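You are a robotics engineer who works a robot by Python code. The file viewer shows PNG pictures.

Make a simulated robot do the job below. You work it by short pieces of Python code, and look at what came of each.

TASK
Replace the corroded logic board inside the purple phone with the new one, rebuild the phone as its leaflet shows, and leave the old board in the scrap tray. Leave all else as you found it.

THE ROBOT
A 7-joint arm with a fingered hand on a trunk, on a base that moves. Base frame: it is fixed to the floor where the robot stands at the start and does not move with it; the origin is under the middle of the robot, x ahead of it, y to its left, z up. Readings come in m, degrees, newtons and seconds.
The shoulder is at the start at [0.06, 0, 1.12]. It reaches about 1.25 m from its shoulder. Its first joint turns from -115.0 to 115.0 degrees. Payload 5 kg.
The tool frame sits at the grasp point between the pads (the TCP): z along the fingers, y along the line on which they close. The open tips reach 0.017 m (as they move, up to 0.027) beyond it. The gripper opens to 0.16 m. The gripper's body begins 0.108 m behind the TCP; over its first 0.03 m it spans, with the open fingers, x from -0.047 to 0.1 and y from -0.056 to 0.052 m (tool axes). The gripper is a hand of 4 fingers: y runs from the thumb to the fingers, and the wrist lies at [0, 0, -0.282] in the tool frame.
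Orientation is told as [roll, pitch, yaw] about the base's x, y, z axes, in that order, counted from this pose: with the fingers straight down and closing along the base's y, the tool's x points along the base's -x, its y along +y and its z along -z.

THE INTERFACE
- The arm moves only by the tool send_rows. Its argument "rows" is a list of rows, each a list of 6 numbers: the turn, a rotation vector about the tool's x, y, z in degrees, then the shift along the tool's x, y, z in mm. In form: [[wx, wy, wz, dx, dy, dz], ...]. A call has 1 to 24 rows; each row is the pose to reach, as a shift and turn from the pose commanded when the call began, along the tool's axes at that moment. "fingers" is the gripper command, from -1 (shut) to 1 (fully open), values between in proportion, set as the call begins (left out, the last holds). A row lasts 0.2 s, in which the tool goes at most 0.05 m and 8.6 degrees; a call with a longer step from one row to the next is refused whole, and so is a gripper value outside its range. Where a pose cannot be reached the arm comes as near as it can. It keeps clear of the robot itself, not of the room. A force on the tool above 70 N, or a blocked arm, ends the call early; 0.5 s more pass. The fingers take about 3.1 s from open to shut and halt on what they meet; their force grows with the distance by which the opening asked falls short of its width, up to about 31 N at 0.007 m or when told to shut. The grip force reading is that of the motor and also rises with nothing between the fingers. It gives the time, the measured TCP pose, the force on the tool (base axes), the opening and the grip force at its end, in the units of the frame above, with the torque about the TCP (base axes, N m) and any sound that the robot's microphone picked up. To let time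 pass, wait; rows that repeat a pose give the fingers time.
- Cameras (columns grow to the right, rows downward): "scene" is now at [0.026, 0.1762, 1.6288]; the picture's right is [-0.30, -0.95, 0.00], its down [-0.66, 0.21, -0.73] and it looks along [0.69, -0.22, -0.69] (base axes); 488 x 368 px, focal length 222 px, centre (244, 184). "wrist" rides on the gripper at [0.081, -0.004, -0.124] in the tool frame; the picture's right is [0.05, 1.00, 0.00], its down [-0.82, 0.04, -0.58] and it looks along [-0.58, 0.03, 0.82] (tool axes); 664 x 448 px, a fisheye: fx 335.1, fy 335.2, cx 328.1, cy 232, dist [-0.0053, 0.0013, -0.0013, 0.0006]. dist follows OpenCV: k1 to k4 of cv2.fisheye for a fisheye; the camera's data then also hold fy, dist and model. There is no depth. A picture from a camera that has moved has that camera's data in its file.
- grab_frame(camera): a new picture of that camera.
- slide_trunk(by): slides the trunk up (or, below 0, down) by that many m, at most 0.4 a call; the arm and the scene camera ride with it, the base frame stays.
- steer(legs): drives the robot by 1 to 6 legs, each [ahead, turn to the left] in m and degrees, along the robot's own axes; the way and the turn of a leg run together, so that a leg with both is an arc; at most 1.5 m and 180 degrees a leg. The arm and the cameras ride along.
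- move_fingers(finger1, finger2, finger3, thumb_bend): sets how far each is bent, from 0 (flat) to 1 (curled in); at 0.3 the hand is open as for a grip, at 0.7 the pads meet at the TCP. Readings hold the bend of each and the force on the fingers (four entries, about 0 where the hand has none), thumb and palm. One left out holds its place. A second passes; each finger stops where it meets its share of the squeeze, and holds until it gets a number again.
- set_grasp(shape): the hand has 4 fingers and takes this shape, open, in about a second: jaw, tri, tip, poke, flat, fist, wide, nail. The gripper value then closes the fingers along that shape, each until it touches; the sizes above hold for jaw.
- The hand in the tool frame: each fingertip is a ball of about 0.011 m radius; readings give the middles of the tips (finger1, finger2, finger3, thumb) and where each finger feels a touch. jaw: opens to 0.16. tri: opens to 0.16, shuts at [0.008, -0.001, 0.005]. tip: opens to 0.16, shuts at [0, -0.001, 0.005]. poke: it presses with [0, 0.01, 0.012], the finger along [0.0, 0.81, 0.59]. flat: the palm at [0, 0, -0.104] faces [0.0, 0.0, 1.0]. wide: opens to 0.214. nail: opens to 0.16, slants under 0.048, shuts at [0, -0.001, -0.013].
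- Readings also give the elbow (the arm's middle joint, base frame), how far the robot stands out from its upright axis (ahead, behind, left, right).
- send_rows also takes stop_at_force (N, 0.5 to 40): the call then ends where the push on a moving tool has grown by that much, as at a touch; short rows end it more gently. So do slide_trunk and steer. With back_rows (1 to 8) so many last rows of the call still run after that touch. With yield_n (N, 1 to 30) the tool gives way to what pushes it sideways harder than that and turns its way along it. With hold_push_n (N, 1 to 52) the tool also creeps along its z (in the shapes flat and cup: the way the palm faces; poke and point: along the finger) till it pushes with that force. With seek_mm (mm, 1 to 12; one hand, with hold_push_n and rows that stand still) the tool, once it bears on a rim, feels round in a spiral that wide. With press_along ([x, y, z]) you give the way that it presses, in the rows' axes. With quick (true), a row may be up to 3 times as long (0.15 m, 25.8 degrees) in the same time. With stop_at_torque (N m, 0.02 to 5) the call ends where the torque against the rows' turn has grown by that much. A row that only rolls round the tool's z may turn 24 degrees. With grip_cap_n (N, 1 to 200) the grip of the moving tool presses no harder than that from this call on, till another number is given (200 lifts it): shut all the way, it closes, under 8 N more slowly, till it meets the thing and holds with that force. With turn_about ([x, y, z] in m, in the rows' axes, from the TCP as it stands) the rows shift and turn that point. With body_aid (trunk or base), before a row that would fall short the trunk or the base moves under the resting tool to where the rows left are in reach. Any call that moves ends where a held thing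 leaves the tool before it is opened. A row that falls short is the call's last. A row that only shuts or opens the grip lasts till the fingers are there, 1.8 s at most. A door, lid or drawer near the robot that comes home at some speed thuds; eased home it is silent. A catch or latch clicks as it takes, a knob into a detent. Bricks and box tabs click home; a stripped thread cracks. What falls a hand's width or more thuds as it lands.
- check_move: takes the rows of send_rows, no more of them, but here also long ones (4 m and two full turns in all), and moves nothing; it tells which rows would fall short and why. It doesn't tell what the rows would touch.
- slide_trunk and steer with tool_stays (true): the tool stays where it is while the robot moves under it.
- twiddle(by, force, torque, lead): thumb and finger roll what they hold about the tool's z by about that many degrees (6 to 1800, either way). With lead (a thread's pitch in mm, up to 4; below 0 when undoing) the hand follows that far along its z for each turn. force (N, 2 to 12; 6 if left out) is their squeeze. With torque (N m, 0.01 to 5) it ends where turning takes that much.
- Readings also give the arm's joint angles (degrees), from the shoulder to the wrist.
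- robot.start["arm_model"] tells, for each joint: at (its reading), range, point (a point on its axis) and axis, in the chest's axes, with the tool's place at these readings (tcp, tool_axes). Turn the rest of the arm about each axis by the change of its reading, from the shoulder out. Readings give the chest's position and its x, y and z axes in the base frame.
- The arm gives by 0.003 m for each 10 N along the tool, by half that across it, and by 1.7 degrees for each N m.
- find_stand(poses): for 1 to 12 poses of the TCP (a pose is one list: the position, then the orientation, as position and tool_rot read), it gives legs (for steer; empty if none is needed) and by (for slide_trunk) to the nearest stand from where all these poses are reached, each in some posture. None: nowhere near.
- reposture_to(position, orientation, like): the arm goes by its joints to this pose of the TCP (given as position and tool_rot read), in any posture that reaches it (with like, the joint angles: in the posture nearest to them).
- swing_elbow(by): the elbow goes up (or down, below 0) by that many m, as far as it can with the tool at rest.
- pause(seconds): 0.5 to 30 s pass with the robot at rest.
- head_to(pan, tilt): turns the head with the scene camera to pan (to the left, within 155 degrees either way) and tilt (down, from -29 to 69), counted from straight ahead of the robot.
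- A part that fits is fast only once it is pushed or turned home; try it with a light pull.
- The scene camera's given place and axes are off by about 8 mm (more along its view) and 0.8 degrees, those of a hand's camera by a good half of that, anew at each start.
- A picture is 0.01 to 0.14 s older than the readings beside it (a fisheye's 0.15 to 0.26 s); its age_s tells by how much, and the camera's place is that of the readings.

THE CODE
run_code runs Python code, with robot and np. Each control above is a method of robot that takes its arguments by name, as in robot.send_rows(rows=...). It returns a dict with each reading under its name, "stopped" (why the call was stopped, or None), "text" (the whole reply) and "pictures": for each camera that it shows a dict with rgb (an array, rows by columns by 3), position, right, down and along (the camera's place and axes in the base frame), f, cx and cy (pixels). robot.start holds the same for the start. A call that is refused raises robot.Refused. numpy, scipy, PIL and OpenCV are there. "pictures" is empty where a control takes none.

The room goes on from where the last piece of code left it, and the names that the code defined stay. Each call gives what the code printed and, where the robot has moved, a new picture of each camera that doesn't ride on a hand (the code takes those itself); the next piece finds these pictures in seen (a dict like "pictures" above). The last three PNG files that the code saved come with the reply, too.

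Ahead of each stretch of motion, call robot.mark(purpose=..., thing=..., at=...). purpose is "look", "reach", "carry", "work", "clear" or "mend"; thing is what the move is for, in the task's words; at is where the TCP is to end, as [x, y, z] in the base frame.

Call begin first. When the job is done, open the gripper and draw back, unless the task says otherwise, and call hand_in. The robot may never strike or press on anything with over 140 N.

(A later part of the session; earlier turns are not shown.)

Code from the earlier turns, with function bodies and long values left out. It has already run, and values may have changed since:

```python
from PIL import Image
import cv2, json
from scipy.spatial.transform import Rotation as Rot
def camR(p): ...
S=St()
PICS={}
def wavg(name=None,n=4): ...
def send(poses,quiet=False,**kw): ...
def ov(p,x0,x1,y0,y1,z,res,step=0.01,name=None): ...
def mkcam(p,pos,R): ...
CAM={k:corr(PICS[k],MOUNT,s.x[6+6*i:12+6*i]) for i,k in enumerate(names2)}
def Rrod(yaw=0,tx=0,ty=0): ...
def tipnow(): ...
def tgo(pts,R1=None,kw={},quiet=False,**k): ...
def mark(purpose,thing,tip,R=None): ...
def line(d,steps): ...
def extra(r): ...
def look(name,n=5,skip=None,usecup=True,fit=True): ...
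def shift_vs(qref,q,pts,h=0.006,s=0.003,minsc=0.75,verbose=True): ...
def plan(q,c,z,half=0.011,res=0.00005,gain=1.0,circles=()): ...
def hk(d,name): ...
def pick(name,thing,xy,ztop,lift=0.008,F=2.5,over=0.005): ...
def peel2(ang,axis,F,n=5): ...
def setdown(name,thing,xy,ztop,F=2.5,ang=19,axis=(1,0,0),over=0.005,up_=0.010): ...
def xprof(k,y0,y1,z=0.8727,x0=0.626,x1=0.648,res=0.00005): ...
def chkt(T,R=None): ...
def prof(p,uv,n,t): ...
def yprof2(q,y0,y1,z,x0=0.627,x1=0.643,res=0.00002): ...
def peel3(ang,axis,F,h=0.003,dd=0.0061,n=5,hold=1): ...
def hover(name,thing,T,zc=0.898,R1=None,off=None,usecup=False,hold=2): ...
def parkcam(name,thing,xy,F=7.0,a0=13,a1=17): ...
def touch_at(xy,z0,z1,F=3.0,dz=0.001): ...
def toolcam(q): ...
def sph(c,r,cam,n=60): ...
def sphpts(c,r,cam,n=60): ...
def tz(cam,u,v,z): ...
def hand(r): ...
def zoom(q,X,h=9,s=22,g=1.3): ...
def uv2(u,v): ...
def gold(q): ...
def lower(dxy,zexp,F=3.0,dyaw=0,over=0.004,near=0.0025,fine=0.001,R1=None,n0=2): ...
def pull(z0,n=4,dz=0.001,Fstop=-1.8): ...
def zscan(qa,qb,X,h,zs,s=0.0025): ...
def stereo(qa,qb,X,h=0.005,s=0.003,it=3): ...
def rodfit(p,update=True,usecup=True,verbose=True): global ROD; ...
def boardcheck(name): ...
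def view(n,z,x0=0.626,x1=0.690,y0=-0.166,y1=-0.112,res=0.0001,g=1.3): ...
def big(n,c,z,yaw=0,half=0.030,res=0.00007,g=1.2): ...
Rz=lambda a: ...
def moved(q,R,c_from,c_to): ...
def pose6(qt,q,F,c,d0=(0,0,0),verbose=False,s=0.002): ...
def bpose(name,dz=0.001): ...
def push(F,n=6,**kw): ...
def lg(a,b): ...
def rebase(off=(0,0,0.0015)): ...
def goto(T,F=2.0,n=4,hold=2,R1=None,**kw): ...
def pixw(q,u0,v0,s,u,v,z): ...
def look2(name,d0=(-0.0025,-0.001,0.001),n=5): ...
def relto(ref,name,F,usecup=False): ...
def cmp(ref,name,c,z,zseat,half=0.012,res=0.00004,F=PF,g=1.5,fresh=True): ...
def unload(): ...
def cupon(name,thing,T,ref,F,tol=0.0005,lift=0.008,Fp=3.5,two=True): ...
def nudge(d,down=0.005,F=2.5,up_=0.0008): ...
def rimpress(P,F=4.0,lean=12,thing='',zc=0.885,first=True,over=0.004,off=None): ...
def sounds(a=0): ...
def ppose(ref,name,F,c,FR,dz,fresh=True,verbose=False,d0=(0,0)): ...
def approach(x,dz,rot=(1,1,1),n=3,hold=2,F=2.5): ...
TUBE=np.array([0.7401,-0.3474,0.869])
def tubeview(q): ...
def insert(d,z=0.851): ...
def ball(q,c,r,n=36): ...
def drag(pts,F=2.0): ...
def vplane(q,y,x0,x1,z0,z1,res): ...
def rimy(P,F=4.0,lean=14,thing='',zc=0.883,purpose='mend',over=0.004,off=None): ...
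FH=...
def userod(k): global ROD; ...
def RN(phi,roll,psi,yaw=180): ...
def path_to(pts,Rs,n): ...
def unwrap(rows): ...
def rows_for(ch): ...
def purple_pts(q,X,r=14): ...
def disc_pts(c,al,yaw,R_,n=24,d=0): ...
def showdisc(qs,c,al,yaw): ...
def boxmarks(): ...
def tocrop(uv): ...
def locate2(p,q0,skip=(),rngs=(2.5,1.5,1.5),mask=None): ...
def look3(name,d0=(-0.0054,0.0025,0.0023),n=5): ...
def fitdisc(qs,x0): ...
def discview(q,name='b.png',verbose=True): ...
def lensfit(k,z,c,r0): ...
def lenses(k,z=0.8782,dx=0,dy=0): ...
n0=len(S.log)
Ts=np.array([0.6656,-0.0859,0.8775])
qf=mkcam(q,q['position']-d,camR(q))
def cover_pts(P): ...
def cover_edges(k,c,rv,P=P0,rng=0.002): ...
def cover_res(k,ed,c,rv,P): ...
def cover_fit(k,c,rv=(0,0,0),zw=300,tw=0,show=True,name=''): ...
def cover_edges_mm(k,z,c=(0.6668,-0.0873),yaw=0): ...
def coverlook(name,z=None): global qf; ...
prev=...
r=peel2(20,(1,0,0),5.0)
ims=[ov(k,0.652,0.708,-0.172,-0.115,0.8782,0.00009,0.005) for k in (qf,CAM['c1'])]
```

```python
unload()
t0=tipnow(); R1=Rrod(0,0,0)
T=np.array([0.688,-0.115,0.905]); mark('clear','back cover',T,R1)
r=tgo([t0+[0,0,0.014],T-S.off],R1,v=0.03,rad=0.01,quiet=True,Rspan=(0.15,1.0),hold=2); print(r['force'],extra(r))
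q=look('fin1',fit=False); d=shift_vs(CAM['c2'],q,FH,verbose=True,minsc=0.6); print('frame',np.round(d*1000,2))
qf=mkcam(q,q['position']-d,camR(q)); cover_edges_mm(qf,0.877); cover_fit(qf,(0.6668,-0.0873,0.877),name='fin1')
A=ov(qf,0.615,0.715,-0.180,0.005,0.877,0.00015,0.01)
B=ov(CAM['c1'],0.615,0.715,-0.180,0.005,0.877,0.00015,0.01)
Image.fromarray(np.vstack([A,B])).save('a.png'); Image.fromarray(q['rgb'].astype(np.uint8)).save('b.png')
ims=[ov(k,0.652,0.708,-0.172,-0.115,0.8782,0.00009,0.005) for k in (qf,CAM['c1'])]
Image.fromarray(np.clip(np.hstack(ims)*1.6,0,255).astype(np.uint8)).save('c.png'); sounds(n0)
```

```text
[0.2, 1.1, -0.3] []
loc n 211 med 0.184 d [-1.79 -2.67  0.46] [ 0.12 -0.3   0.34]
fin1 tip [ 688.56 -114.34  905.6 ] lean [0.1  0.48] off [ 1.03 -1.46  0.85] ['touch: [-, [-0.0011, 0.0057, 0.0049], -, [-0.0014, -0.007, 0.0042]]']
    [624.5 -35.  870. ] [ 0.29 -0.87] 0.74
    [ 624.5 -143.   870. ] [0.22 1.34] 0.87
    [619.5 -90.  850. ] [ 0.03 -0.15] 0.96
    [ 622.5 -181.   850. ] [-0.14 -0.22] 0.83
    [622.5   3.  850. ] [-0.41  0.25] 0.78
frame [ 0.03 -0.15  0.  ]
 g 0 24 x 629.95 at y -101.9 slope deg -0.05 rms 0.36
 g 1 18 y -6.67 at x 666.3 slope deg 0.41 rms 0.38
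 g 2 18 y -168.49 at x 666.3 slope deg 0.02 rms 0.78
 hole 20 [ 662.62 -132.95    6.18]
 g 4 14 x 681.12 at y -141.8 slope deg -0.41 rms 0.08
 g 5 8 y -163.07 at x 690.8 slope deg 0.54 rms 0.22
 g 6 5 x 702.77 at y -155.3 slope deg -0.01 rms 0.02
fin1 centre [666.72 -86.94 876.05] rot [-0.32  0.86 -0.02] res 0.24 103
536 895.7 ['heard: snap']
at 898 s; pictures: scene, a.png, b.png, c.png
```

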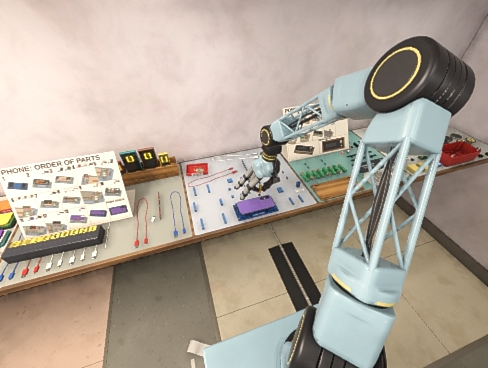

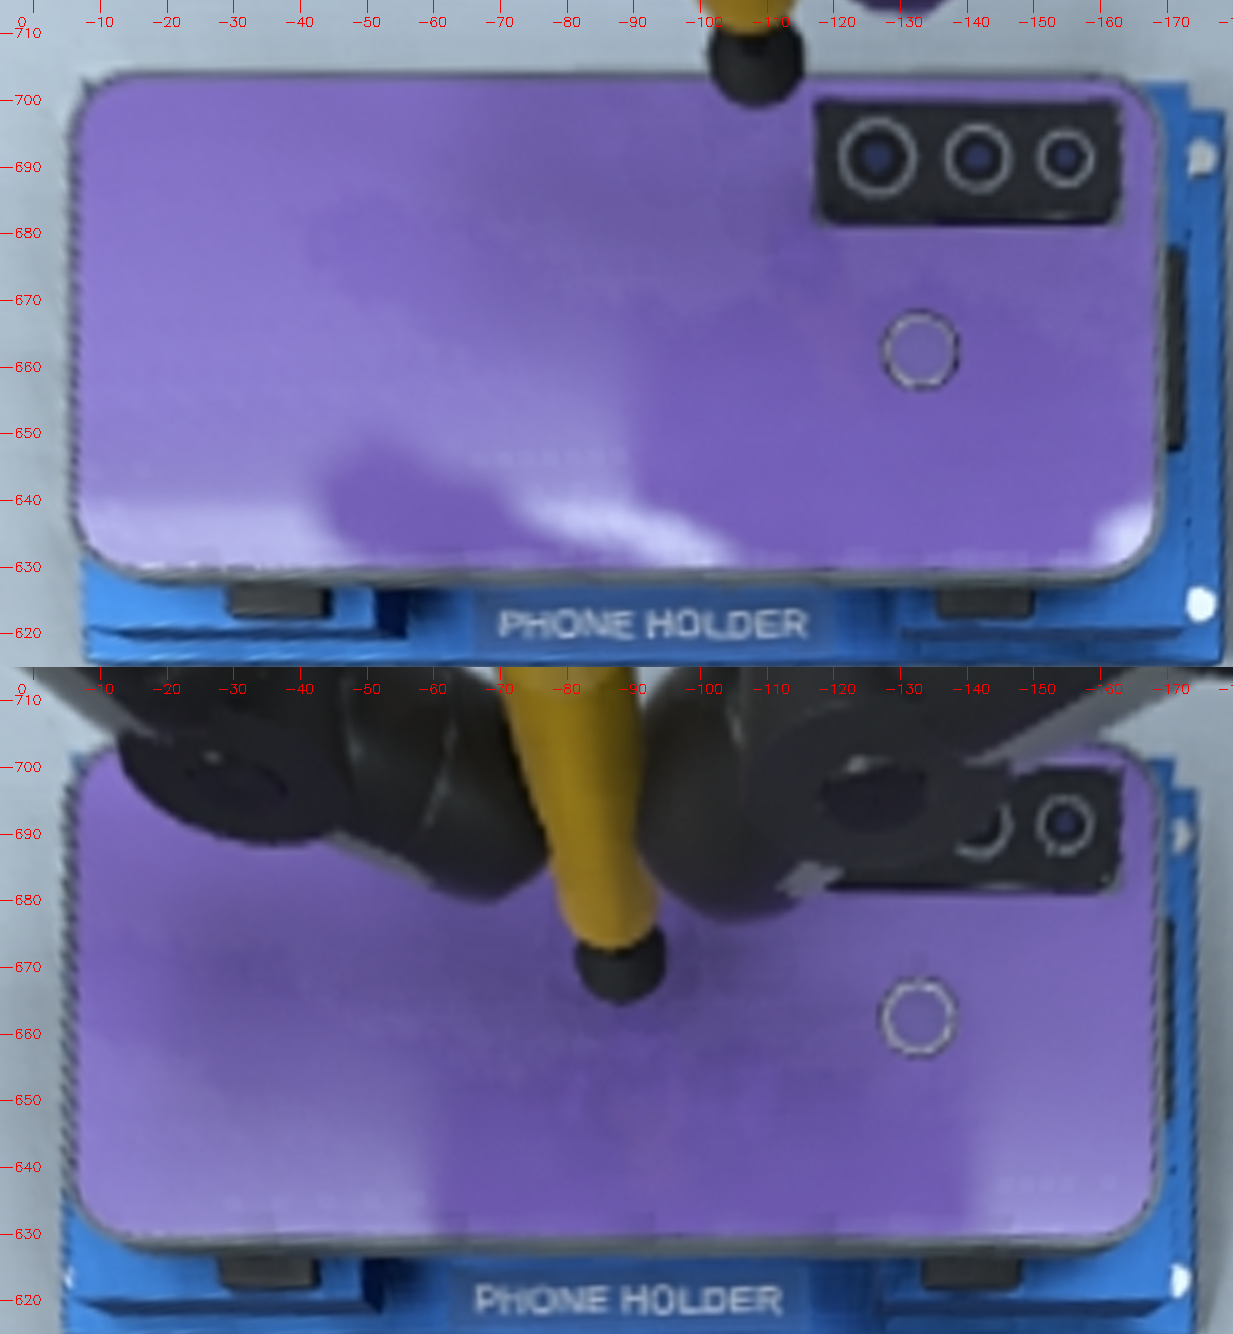

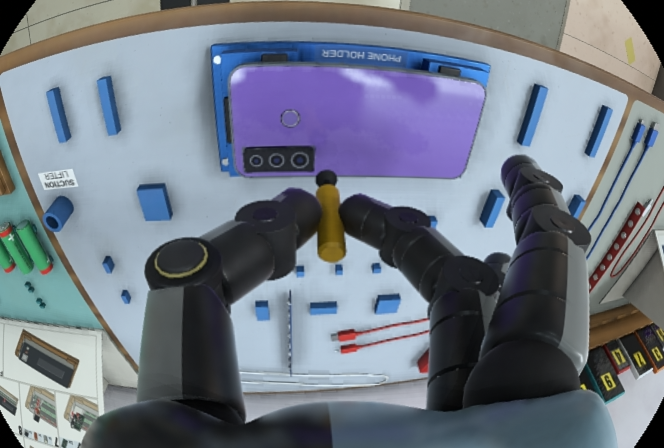

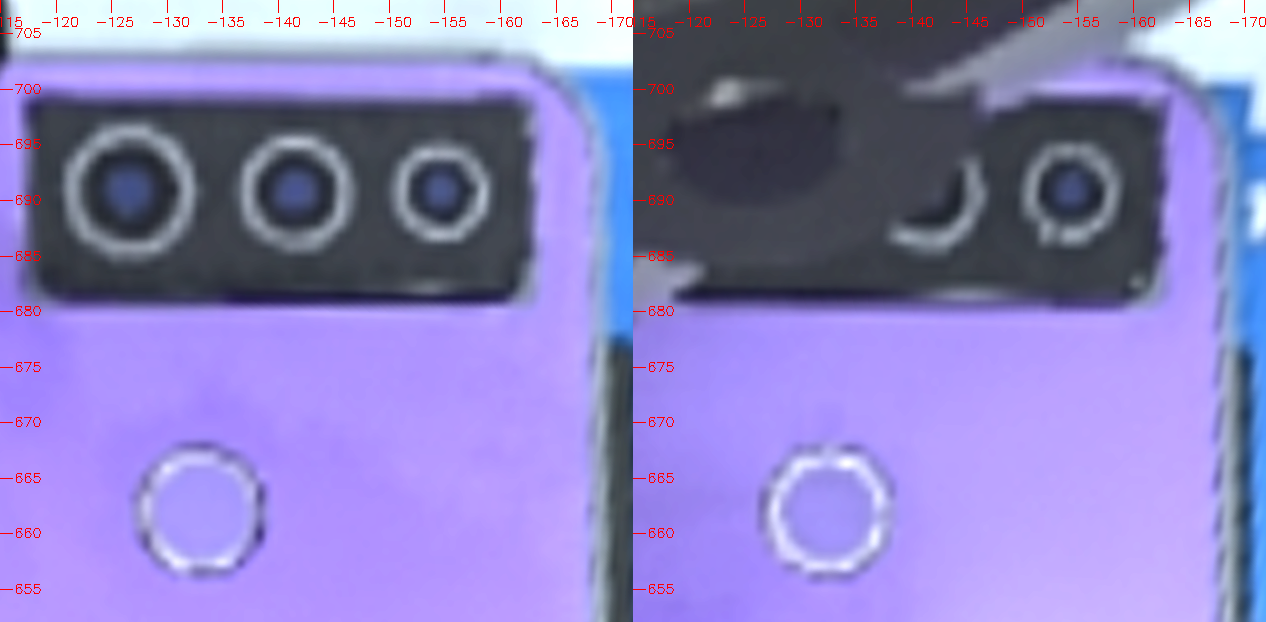

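```python
sounds(0)
S.off=np.array([0.001,0,0.001])
mark('carry','suction lifter',TUBE-[0,0,0.024])
r=tgo([TUBE+[0.002,0.01,0.024]-S.off,TUBE+[0,0,0.0045]-S.off],Rrod(0,0,0),v=0.04,rad=0.018,quiet=True,hold=2); print(r['force'],extra(r))
q=look('st_h',fit=True); tubeview(q); Image.fromarray(q['rgb'].astype(np.uint8)).save('b.png')
```

```text
16 33.9 ['heard: pop']
34 57.7 ['heard: pop']
45 75.2 ['heard: pop']
53 89.8 ['heard: pop']
96 158.6 ['heard: pop']
97 159.9 ['heard: snap']
182 268.9 ['heard: pop']
186 275.3 ['heard: snap']
195 282.1 ['heard: pop']
203 296.3 ['heard: pop']
210 308.6 ['heard: pop']
224 331.7 ['heard: pop']
247 369.8 ['heard: pop']
254 381.9 ['heard: pop']
278 425.4 ['heard: pop']
293 451.6 ['heard: pop']
294 453.7 ['heard: snap']
298 458.9 ['heard: pop']
299 460.3 ['heard: snap']
301 463.5 ['heard: pop']
311 480.3 ['heard: pop']
322 503.2 ['heard: pop']
353 545.9 ['heard: snap']
376 589.6 ['heard: snap']
384 606.3 ['heard: snap']
397 631.0 ['heard: snap']
405 644.1 ['heard: pop, snap']
408 651.9 ['heard: snap']
417 668.2 ['heard: snap']
447 730.9 ['heard: snap']
453 743.4 ['heard: snap']
459 753.7 ['heard: pop']
462 758.0 ['heard: snap']
466 763.4 ['heard: pop, snap']
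468 766.1 ['heard: snap']
481 787.0 ['heard: snap']
488 800.1 ['heard: snap']
517 856.8 ['heard: snap']
529 882.5 ['heard: snap']
536 895.7 ['heard: snap']
[0.3, 0.2, 0.0] []
rod tip [ 6.16 -1.69 39.77] pitch 8.34 roll -4.45 med 0.21 pinch x 1.10
loc n 267 med 0.112 d [0.31 0.31 1.02] [-0.12 -0.24  0.05]
st_h tip [ 738.63 -347.26  870.78] lean [-3.16  2.09] off [ 1.48 -0.28 -0.96] ['touch: [-, [-0.0019, 0.006, 0.0048], -, [-0.0016, -0.0064, 0.0052]]']
at 900 s; pictures: scene, a.png, b.png
```

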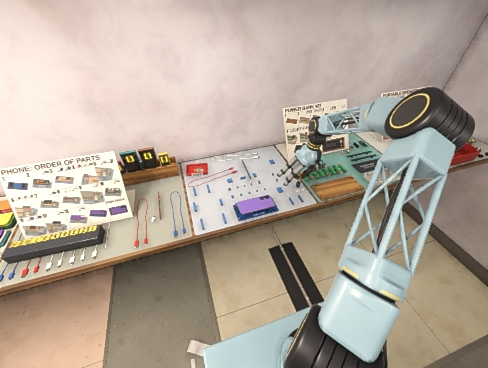

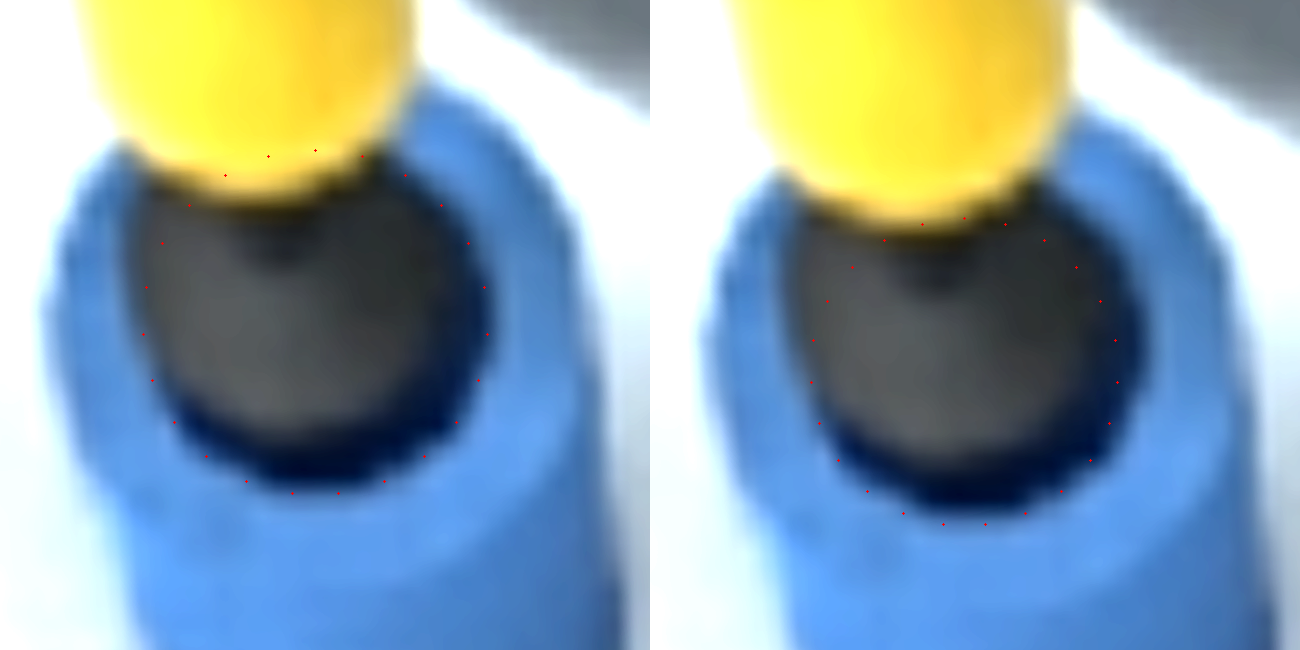

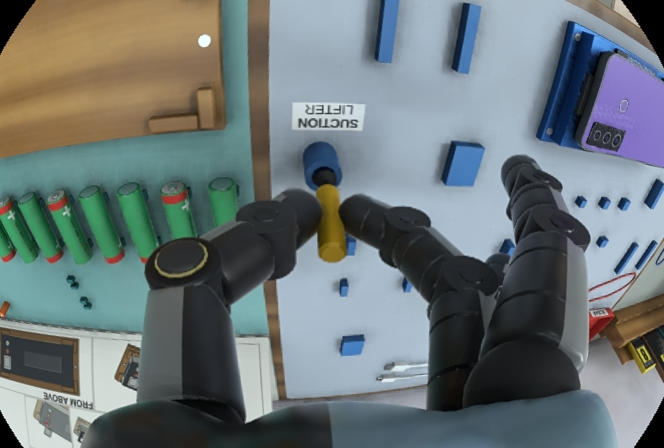

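```python
userod('bc_h'); rodfit(PICS['fin1'])
q=look('st_h2',fit=False); tubeview(q)
```

```text
rod tip [ 4.1  -0.49 39.17] pitch 5.04 roll -2.67 med 0.18 pinch x 1.09
loc n 265 med 0.125 d [0.32 0.31 1.04] [-0.12 -0.24  0.05]
st_h2 tip [ 740.62 -346.15  871.7 ] lean [0.06 3.86] off [ 1.47 -0.29 -0.95] ['touch: [-, [-0.0019, 0.006, 0.0048], -, [-0.0016, -0.0064, 0.0052]]']
at 900 s; pictures: a.png
```

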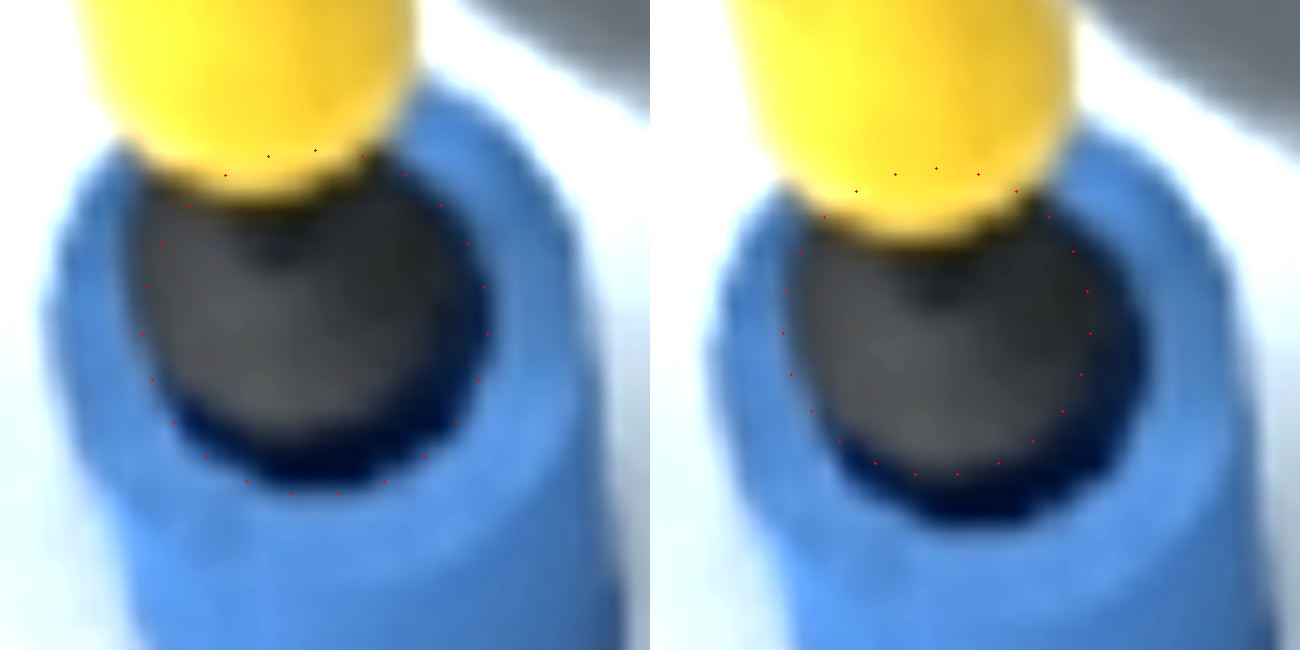

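```python
t0=tipnow(); d=np.array([0.0,-0.0013,0]); R0_=S.R.copy(); R1=Rrod(0,0,0); rv=Rot.from_matrix(R1@R0_.T).as_rotvec()
zt=0.851-0.001
pts=[(t0+d*0.6-[0,0,0.0005],0.6),(t0+d-[0,0,0.0015],1),(t0+d-[0,0,0.0035],1),(t0+d-[0,0,0.006],1),(t0+d-[0,0,0.009],1)]
zz=pts[-1][0][2]
while zz>zt+0.001: zz=max(zz-0.0045,zt); pts.append((np.r_[pts[-1][0][:2],zz],1))
ps_=[]
for t,g in pts:
    R=Rot.from_rotvec(rv*g).as_matrix()@R0_; ps_.append((t-R@S.tip,R))
mark('carry','suction lifter',TUBE-[0,0,0.024],R1)
r=send(ps_,quiet=True,stop_at_force=3.5); print(r['stopped'],r['force'],r['position'],extra(r),len(ps_))
if r['stopped']: S.R=R1; S.p[:2]=ps_[-1][0][:2]
q=look('st_i',fit=False); Image.fromarray(q['rgb'].astype(np.uint8)).save('b.png')
```

```text
stopped in row 5: the force on the tool changed by as much as was asked; the commanded pose now lies on the row's line, as far along as the tool got [0.8, -0.2, 1.1] [0.7409, -0.3487, 0.908] ["stopped in row 5: the force on the tool changed by as much as was asked; the commanded pose now lies on the row's line, as far along as the tool got"] 8
loc n 257 med 0.126 d [0.63 0.41 0.64] [-0.19 -0.19  0.11]
st_i tip [ 740.92 -346.98  870.48] lean [0.28 0.1 ] off [1.77 0.19 1.84] ['touch: [-, [-0.0018, 0.0059, 0.0051], -, [-0.0009, -0.0058, 0.0035]]']
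at 902 s; pictures: scene, b.png
```

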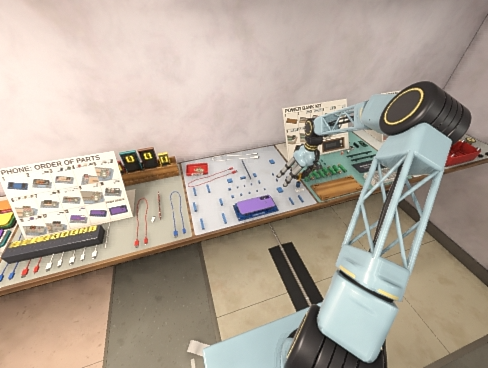

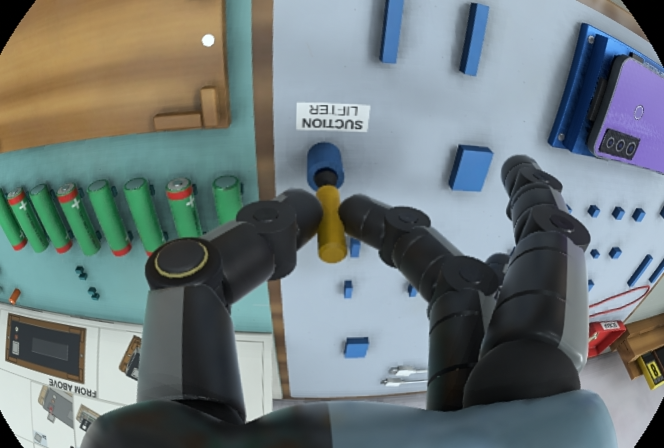

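```python
tubeview(q); print(S.last['ft_torque'])
```

```text
[0.02, 0.01, 0.01]
at 902 s; pictures: a.png
```

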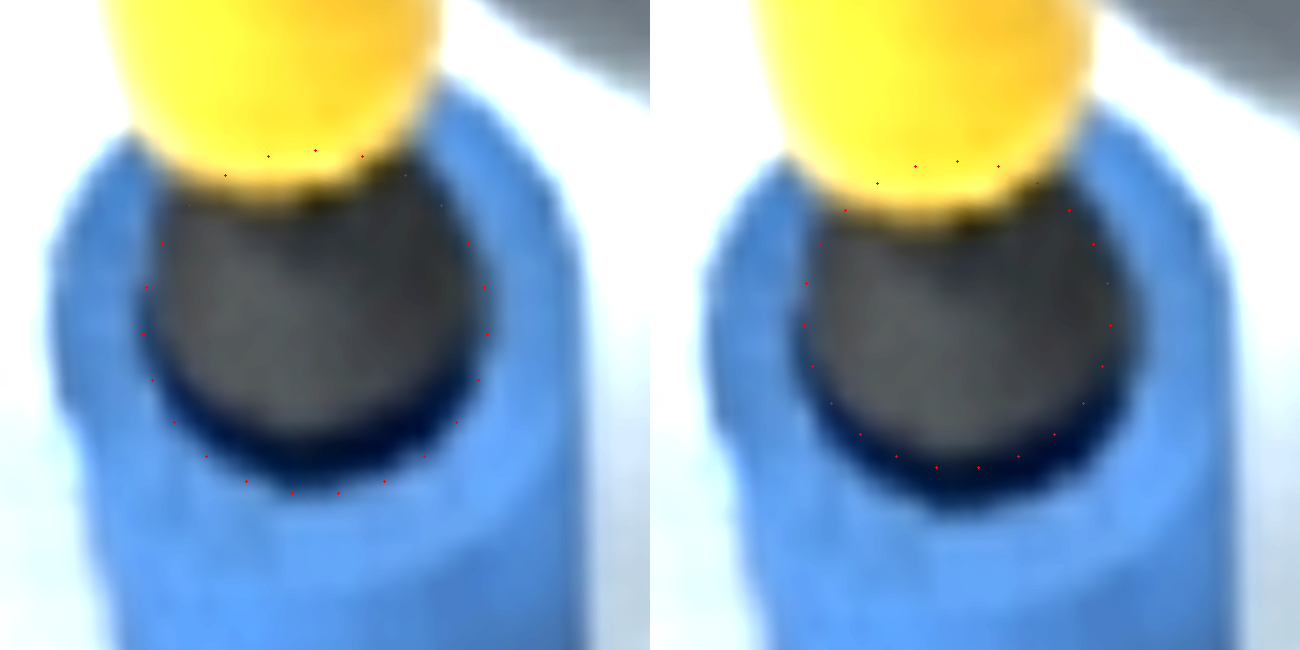

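```python
t0=tipnow(); d=np.array([-0.0013,0.0,0]); zt=0.850
pts=[t0+d*0.6+[0,0,0.0003],t0+d,t0+d-[0,0,0.002],t0+d-[0,0,0.004],t0+d-[0,0,0.007]]
zz=pts[-1][2]
while zz>zt+0.001: zz=max(zz-0.0045,zt); pts.append(np.r_[pts[-1][:2],zz])
ps_=[(t-S.R@S.tip,S.R) for t in pts]
r=send(ps_,quiet=True,stop_at_force=3.5); print(r['stopped'],r['force'],r['position'],len(ps_))
if r['stopped']: S.p[:2]=ps_[-1][0][:2]
q=look('st_j',fit=False); tubeview(q); Image.fromarray(q['rgb'].astype(np.uint8)).save('b.png')
```

```text
stopped in row 5: the force on the tool changed by as much as was asked; the commanded pose now lies on the row's line, as far along as the tool got [0.4, 0.9, 0.7] [0.7414, -0.3486, 0.9081] 8
loc n 256 med 0.13 d [-0.26  0.02  1.36] [-0.14 -0.13  0.1 ]
st_j tip [ 739.95 -346.47  870.59] lean [0.29 0.11] off [2.1  0.69 1.85] ['touch: [-, [-0.0018, 0.0081, 0.0054], -, [-0.0006, -0.0064, 0.0035]]']
at 903 s; pictures: scene, a.png, b.png
```

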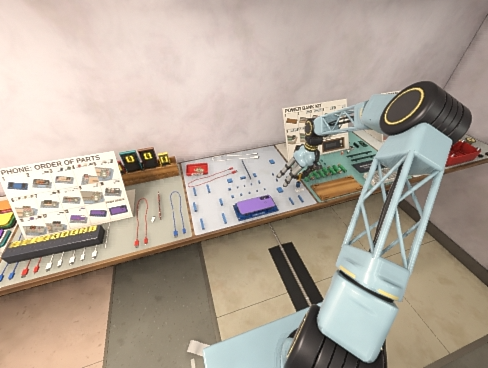

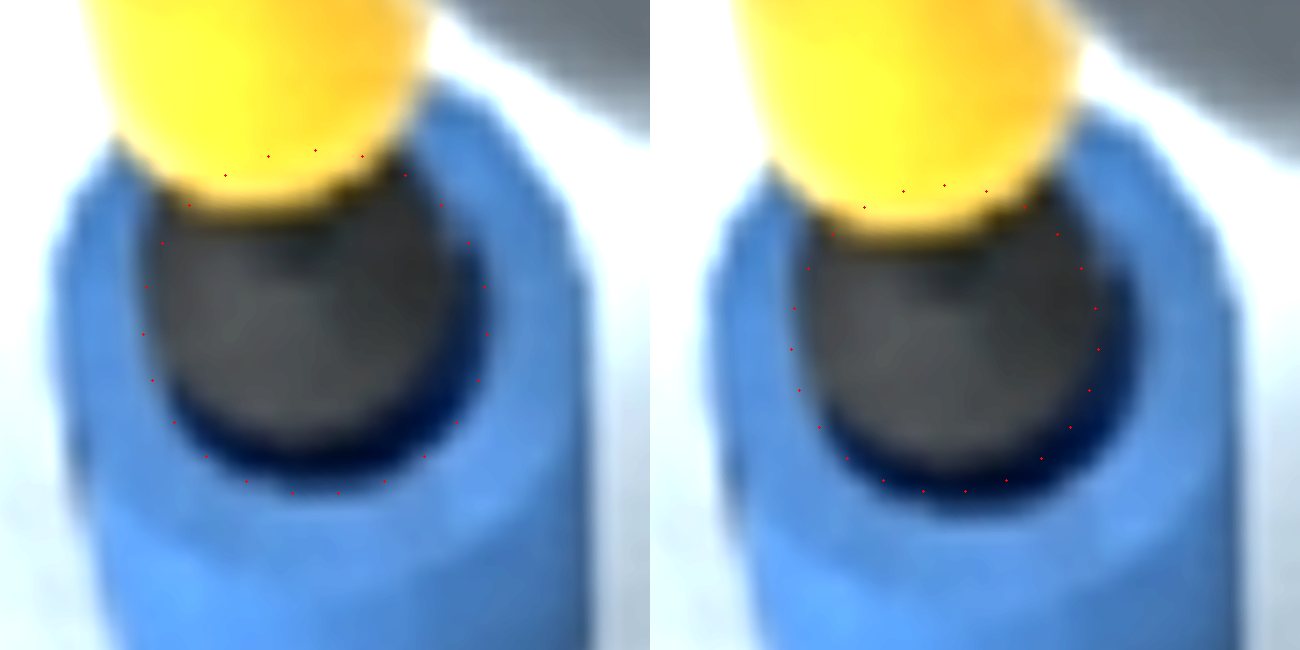

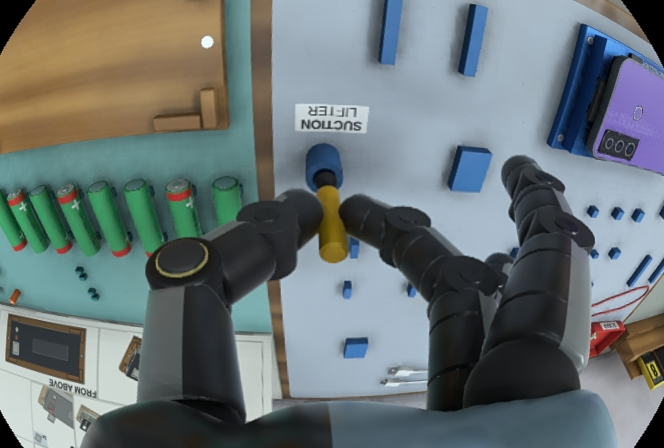

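```python
print(S.last['text'])
ks=[k for k,v in CAM.items() if 'tipw' in v and np.linalg.norm(v['tipw'][:2]-TUBE[:2])<0.01]
for k in ks: print(k,np.round(CAM[k]['tipw']*1000,2),np.round(np.degrees(CAM[k]['axw'][:2]),1),np.round(CAM[k]['tip']*1000,2))
for i,(ps_,kw,rr) in enumerate(S.log):
    if abs(rr['position'][1]+0.348)<0.012 and abs(rr['position'][0]-0.74)<0.012: print(i,rr['clock'],rr['position'],rr['tool_rot'],rr['force'],bool(rr['stopped']),kw)
```

```text
clock: 903.1
position: [0.7414, -0.3486, 0.9081]
tool_rot: [2.9, -5.2, -0.2]
force: [0.4, 0.9, 0.7]
ft_torque: [0.01, -0.01, -0.01]
width: 0.0086
finger_force: 18.8
shape: tip
bend: [0.27, 0.69, 0.19, 0.68]
finger forces: [0.1, 15.8, 0.0, 0.0, 16.9, 0.0]
fingertips: [[0.0304, 0.0954, 0.0036], [0.0005, 0.013, 0.0043], [-0.0298, 0.1022, 0.0021], [0.0004, -0.0161, 0.0048]]
touch: [-, [-0.0018, 0.0081, 0.0054], -, [-0.0006, -0.0064, 0.0035]]
joint angles: [53.2, 49.3, 37.7, 87.6, -30.1, 50.3, -97.5]
elbow: [0.3211, -0.3011, 1.4235]
joints allow a turn about the tool's z of: [330.0, -90.0]
trunk travel left (down, up): [-0.478, 0.512]
robot x, y, heading: [0.0044, 0.0027, 0.1]
stands out: [0.783, 0.31, 0.35, 0.427]
chest position: [0.0003, 0.0022, 1.1228]
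chest axes: [[1.0, 0.0, -0.0001], [0.0, 1.0, 0.0001], [0.0001, -0.0001, 1.0]]
head pan, tilt: [-17.7, 43.5]
stopped in row 5: the force on the tool changed by as much as was asked; the commanded pose now lies on the row's line, as far along as the tool got
st_h [ 738.63 -347.26  870.78] [-3.2  2.1] [ 6.16 -1.69 39.77]
st_i [ 740.92 -346.98  870.48] [0.3 0.1] [ 4.1  -0.49 39.17]
st_j [ 739.95 -346.47  870.59] [0.3 0.1] [ 4.1  -0.49 39.17]
tube_h [ 742.15 -345.65  875.76] [0.5 0.4] [ 3.7  -1.29 33.8 ]
tube_c [ 740.75 -348.91  868.74] [ 0.2 -0.1] [ 3.89 -1.46 33.78]
tube_i [ 738.2  -347.91  856.37] [-4.8 -0.9] [ 5.41 -1.69 33.74]
r1 [ 739.93 -349.08  920.97] [5.  5.3] [1.6 0.5 0. ]
r2 [ 739.92 -348.74  877.76] [5.  5.3] [1.1 1.3 5. ]
r3 [ 740.48 -347.51  878.89] [5.1 5.3] [1.1 1.3 5. ]
tube_h2 [ 739.23 -348.36  876.31] [0.4 0.1] [ 4.5  -1.15 38.01]
tube_i2 [ 741.29 -345.88  869.59] [ 0.5 -0. ] [ 4.5  -1.15 38.01]
tube_i3 [ 740.91 -347.55  869.03] [0.4 0. ] [ 4.5  -1.15 38.01]
tube_i4 [ 739.77 -347.02  852.37] [ 0.3 -0. ] [ 4.5  -1.15 38.01]
r4 [ 741.91 -347.19  886.98] [5.4 5.6] [1.1 1.3 5. ]
r5 [ 740.77 -347.06  879.55] [5.3 5.7] [1.1 1.3 5. ]
r6 [ 740.76 -347.26  879.39] [5.4 5.6] [1.1 1.3 5. ]
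tube_h3 [ 740.26 -347.21  873.7 ] [ 0.8 -0.7] [ 4.21 -0.96 39.05]
tube_i5 [ 739.94 -348.54  850.72] [ 0.8 -0.8] [ 4.21 -0.96 39.05]
lf_h [ 741.26 -347.53  886.03] [5.4 5.6] [1.1 1.3 5. ]
lf_h2 [ 741.3 -348.   879.4] [5.3 5.6] [1.1 1.3 5. ]
lf_c [ 741.19 -348.02  879.47] [5.3 5.6] [1.1 1.3 5. ]
lf_o [ 740.42 -347.39  886.38] [-0.6  1. ] [ 4.82 -1.5  40.28]
tube_h4 [ 740.69 -345.27  874.  ] [0.1 0. ] [ 5.08 -1.45 39.46]
tube_i6 [ 741.37 -347.68  853.24] [ 0.1 -0.1] [ 5.08 -1.45 39.46]
lf_h3 [ 742.32 -348.25  887.27] [5.6 5.7] [1.1 1.3 5. ]
lf_h4 [ 740.23 -346.88  879.81] [5.6 5.7] [1.1 1.3 5. ]
lf_c2 [ 740.23 -347.09  879.83] [5.6 5.7] [1.1 1.3 5. ]
lf_o2 [ 739.88 -345.46  883.91] [ 0.2 -0.2] [ 4.46 -2.03 39.59]
st_h2 [ 740.62 -346.15  871.7 ] [0.1 3.9] [ 4.1  -0.49 39.17]
6 15.2 [0.7467, -0.3467, 0.9206] [0.2, 0.2, -0.1] [0.3, 0.4, 0.1] False {'fingers': -0.5}
7 17.5 [0.7472, -0.3464, 0.8797] [0.2, 0.2, -0.1] [0.0, -0.4, -0.4] False {'fingers': -0.62}
8 18.9 [0.7486, -0.3481, 0.8812] [0.2, 0.1, -0.1] [0.4, -0.5, -0.1] False {'fingers': -1}
9 20.9 [0.7448, -0.3478, 0.882] [0.2, 0.1, -0.1] [0.2, -0.1, 0.3] False {'fingers': -0.75}
10 22.8 [0.7449, -0.3477, 0.882] [0.3, 0.1, -0.1] [0.8, 0.3, 0.1] False {'fingers': -1}
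11 24.7 [0.7441, -0.3469, 0.9226] [0.2, 0.1, -0.1] [-0.6, 0.3, 1.0] False {}
271 409.2 [0.7426, -0.3485, 0.9081] [5.9, -5.5, -0.3] [1.0, -0.4, 0.0] False {}
272 410.6 [0.742, -0.3512, 0.9009] [5.9, -5.5, -0.3] [0.7, -0.1, 1.1] True {'stop_at_force': 2.5}
273 412.7 [0.74, -0.3503, 0.8884] [5.9, -5.4, -0.3] [0.7, -0.4, 0.2] False {'stop_at_force': 3.5}
274 415.5 [0.7411, -0.3497, 0.9348] [5.9, -5.5, -0.3] [0.0, -0.4, 0.0] False {'fingers': -0.7}
313 487.7 [0.7413, -0.3494, 0.9191] [5.4, -4.9, -0.2] [-0.4, -0.3, 0.2] False {'fingers': -0.6, 'grip_cap_n': 200}
314 489.4 [0.7409, -0.3518, 0.8808] [5.4, -4.9, -0.2] [0.4, -0.7, -0.2] False {'fingers': -0.72}
315 491.1 [0.7407, -0.3496, 0.8826] [5.4, -4.9, -0.2] [0.6, -0.3, -1.5] False {'fingers': -1}
316 492.6 [0.7424, -0.3478, 0.9126] [5.4, -4.9, -0.2] [0.0, -0.2, -0.8] False {}
355 549.2 [0.7395, -0.3523, 0.9132] [5.8, -6.2, 0.0] [0.0, 0.2, 0.0] False {}
356 550.7 [0.7414, -0.3486, 0.906] [5.8, -6.2, 0.0] [0.3, -1.0, 0.4] True {'stop_at_force': 3.0}
357 552.1 [0.7427, -0.3499, 0.9056] [5.8, -6.2, 0.0] [-0.1, 0.4, -1.2] True {'stop_at_force': 3.5}
358 554.1 [0.7403, -0.3509, 0.8875] [5.8, -6.2, 0.0] [-0.1, 0.7, -0.6] False {'stop_at_force': 3.5}
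359 557.4 [0.741, -0.352, 0.9379] [5.8, -6.2, 0.0] [-0.1, -0.9, -0.7] False {'fingers': -0.68}
386 612.1 [0.7428, -0.349, 0.8907] [5.7, -5.2, 0.1] [-0.5, -0.8, 0.1] False {'fingers': -0.68}
387 613.2 [0.7416, -0.3494, 0.8827] [5.7, -5.2, 0.1] [-0.1, -0.4, 0.4] False {'fingers': -0.76}
388 615.2 [0.7417, -0.3498, 0.8824] [5.7, -5.2, 0.1] [-0.2, -0.9, 1.6] False {'fingers': -1, 'grip_cap_n': 200}
418 671.2 [0.7412, -0.3509, 0.9128] [3.9, -5.8, 0.0] [-0.2, 0.2, -0.1] False {}
419 673.1 [0.7399, -0.3498, 0.8886] [4.0, -5.9, -0.1] [-0.8, -0.6, -0.7] False {'stop_at_force': 3.5}
420 676.4 [0.7407, -0.3494, 0.9366] [3.9, -5.9, 0.0] [0.8, 0.1, 0.4] False {'fingers': -0.68}
441 718.1 [0.7419, -0.3497, 0.9437] [5.7, -5.2, -0.1] [0.1, 0.0, 0.4] False {'grip_cap_n': 200}
442 721.7 [0.7417, -0.3502, 0.8887] [5.7, -5.2, -0.1] [-0.7, 1.4, 0.7] False {'fingers': -0.68}
443 722.9 [0.7417, -0.3505, 0.8824] [5.7, -5.2, -0.1] [-0.4, 0.2, 0.2] False {'fingers': -0.76}
444 724.4 [0.7416, -0.3504, 0.8823] [5.7, -5.2, -0.1] [-0.5, -0.4, 0.5] False {'fingers': -1, 'grip_cap_n': 200}
445 725.9 [0.7414, -0.3508, 0.9252] [5.7, -5.2, 0.0] [-0.7, -0.2, -0.6] False {}
498 818.5 [0.7398, -0.3474, 0.9132] [4.5, -6.5, -0.1] [0.0, 0.1, 0.4] False {}
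499 820.4 [0.7415, -0.3493, 0.8909] [4.5, -6.5, -0.1] [0.3, -1.1, 0.0] False {'stop_at_force': 3.5}
500 821.3 [0.7417, -0.3492, 0.8848] [4.5, -6.5, -0.1] [-0.1, 0.4, -0.3] False {'stop_at_force': 2.5}
501 824.2 [0.74, -0.349, 0.9389] [4.5, -6.6, -0.1] [-0.7, 0.4, -0.5] False {'fingers': -0.68}
519 863.5 [0.7425, -0.3499, 0.9439] [5.8, -5.5, -0.2] [-0.6, 1.2, -0.6] False {'grip_cap_n': 200}
520 867.1 [0.743, -0.3505, 0.8913] [5.8, -5.5, -0.2] [0.1, 0.7, 0.0] False {'fingers': -0.68}
521 868.3 [0.7409, -0.3497, 0.8844] [5.8, -5.5, -0.2] [-0.1, 0.3, -0.2] False {'fingers': -0.76}
522 870.0 [0.7409, -0.3499, 0.8843] [5.8, -5.5, -0.2] [0.6, -0.6, 1.0] False {'fingers': -1, 'grip_cap_n': 200}
523 871.4 [0.7391, -0.3495, 0.9234] [5.8, -5.5, -0.2] [0.5, -0.1, -0.4] False {}
538 900.2 [0.742, -0.3503, 0.9091] [6.5, -5.0, -0.2] [0.3, 0.2, 0.0] False {}
539 901.7 [0.7409, -0.3487, 0.908] [2.9, -5.2, -0.2] [0.8, -0.2, 1.1] True {'stop_at_force': 3.5}
540 903.1 [0.7414, -0.3486, 0.9081] [2.9, -5.2, -0.2] [0.4, 0.9, 0.7] True {'stop_at_force': 3.5}
at 903 s; pictures: none, as the robot has not moved
```

```python
mark('mend','suction lifter',TUBE+[0,0,0.002])
t0=tipnow(); d=np.array([-0.0006,-0.0008,0])
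pts=[t0+[0,0,0.002]+d*0.3,t0+d+[0,0,0.003],t0+d+[0,0,0.003]]
r=send([(t-S.R@S.tip,S.R) for t in pts],quiet=True); print(r['force'],r['position'],r['finger_force'])
q=look('st_k',fit=False)
zc_=q['tipw'][2]-0.001
A=plan(q,(0.7405,-0.3477),0.869,half=0.013,res=0.00004,gain=2.2,circles=[((0.7406,-0.3473),0.0069)])
B=plan(q,(0.7405,-0.3477),zc_,half=0.013,res=0.00004,gain=2.2,circles=[((0.7406,-0.3473),0.00615)])
Image.fromarray(np.hstack([A,B])).save('a.png')
```

```text
[0.0, 0.1, -0.3] [0.738, -0.3493, 0.9115] 14.4
loc n 258 med 0.119 d [0.99 0.74 0.78] [-0.09 -0.23  0.07]
st_k tip [ 739.23 -347.17  872.37] lean [0.19 0.16] off [1.99 0.79 0.63] ['touch: [-, [-0.002, 0.0065, 0.0046], -, [-0.0008, -0.0065, 0.0047]]']
at 904 s; pictures: scene, a.png
```

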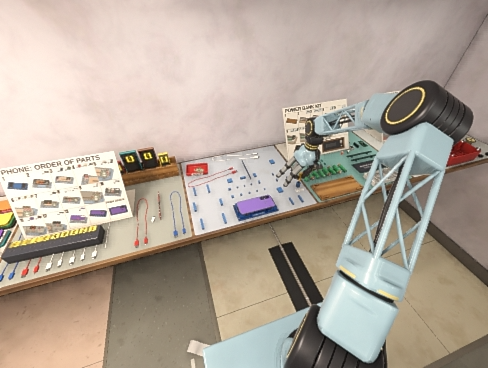

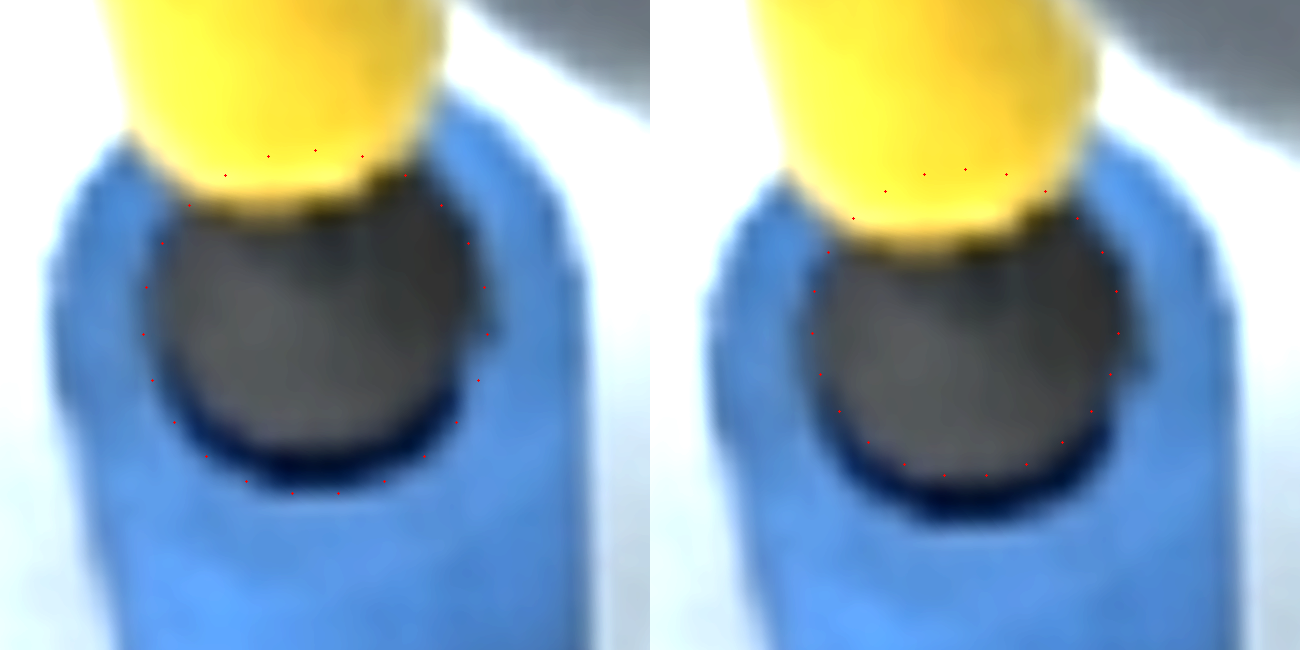

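```python
mark('carry','suction lifter',TUBE-[0,0,0.024])
S.off[2]=0.001
r=insert((0.0002,0.0))
q=look('st_l',fit=False); Image.fromarray(q['rgb'].astype(np.uint8)).save('b.png')
```

```text
[-0.5, 0.4, -0.4] [0.7406, -0.3486, 0.8888] []
loc n 250 med 0.107 d [0.13 0.12 1.13] [-0.1  -0.17  0.05]
st_l tip [ 739.27 -347.59  851.06] lean [0.15 0.19] off [1.83 0.37 1.06] ['touch: [-, [-0.0025, 0.0065, 0.0051], -, [-0.001, -0.0058, 0.0056]]']
at 906 s; pictures: scene, b.png
```

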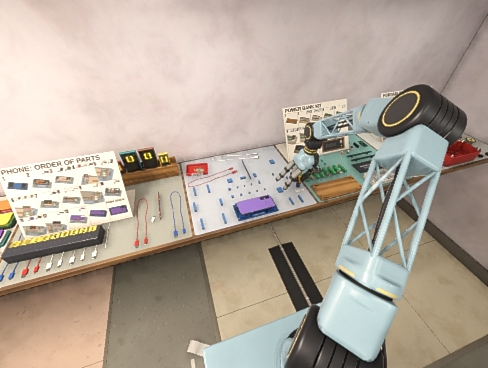

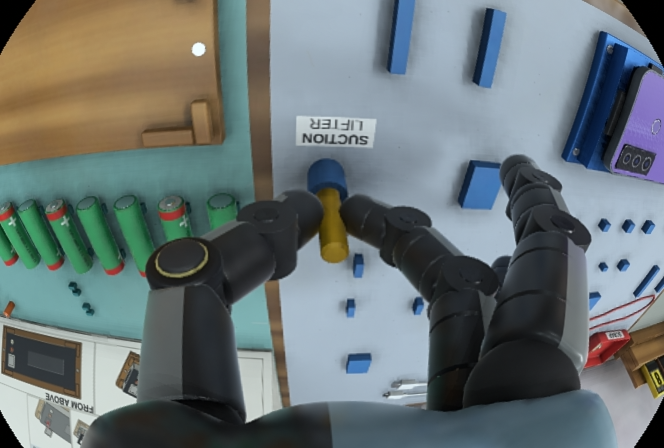

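```python
r=send(line([0.0003,0,-0.006],[1,1,1]),quiet=True,stop_at_force=2.5); print(r['stopped'],r['force'],r['position'])
robot.mark(purpose='clear',thing='suction lifter',at=[float(a) for a in S.p+[0,0,0.055]])
r=send([(S.p,S.R)]*3+line([0,0,0.055],[0.5,1,1.5,1.5,1]),fingers=-0.68,quiet=True); print(r['force'],r['position'],r['width'],extra(r))
p=robot.grab_frame(camera='wrist')['pictures']['wrist']; Image.fromarray(p['rgb']).save('b.png')
```

```text
None [0.0, -0.6, -0.3] [0.74, -0.3503, 0.8826]
[0.7, -0.4, 0.7] [0.7414, -0.3487, 0.9381] 0.0257 []
at 910 s; pictures: scene, b.png
```

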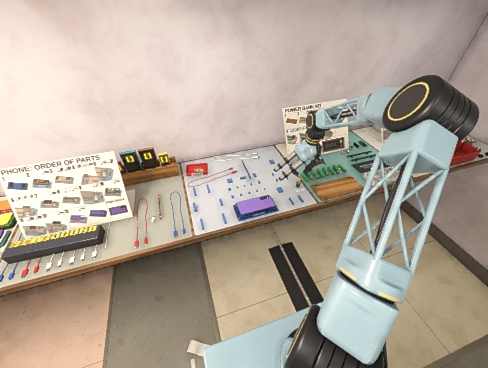

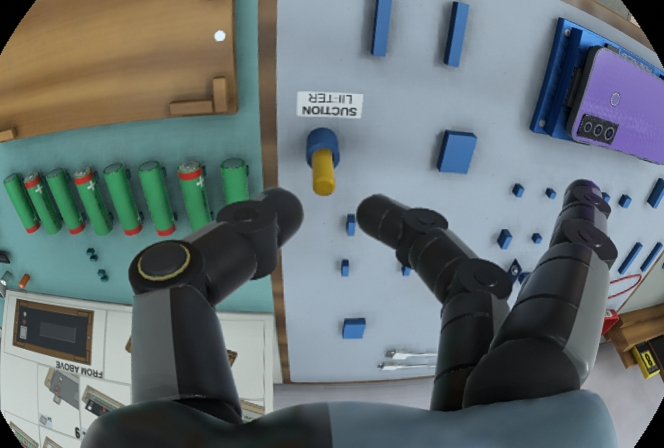

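```python
E=np.array([0.64,-0.20,1.07]); p0=S.p.copy()
robot.mark(purpose='clear',thing='purple phone',at=[float(a) for a in E])
C=p0+[-0.005,0.01,0.10]; ss=np.linspace(0,1,12)[1:]; ss=ss*ss*(3-2*ss)*0.6+ss*0.4
ps_=[((1-s)**2*p0+2*s*(1-s)*C+s*s*E,S.R) for s in ss]
print(robot.check_move(rows=rows_for(ps_))['text'])
r=send(ps_+[ps_[-1]]*3,fingers=1,quiet=True); print(r['force'],r['position'],r['width'],extra(r))
p=wavg('final',5); Image.fromarray(cv2.resize(np.clip(p['rgb'],0,255).astype(np.uint8)[::-1,::-1],None,fx=2,fy=2,interpolation=cv2.INTER_CUBIC)).save('a.png')
sc=np.mean([robot.grab_frame(camera='scene')['pictures']['scene']['rgb'].astype(float) for i in range(4)],0).astype(np.uint8)
s0=robot.start['pictures']['scene']['rgb']
Image.fromarray(cv2.resize(sc[95:255,120:400],None,fx=5,fy=5,interpolation=cv2.INTER_CUBIC)).save('b.png')
Image.fromarray(cv2.resize(s0,None,fx=2.5,fy=2.5,interpolation=cv2.INTER_CUBIC)).save('c.png')
```

```text
every row is in reach
fingertips at the last pose, as now bent (base frame): [[0.61, -0.076, 1.089], [0.642, -0.177, 1.065], [0.67, -0.076, 1.094], [0.642, -0.226, 1.065]]
[0.1, 0.2, 0.0] [0.6422, -0.1987, 1.0696] 0.1589 []
at 913 s; pictures: scene, a.png, b.png, c.png
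```

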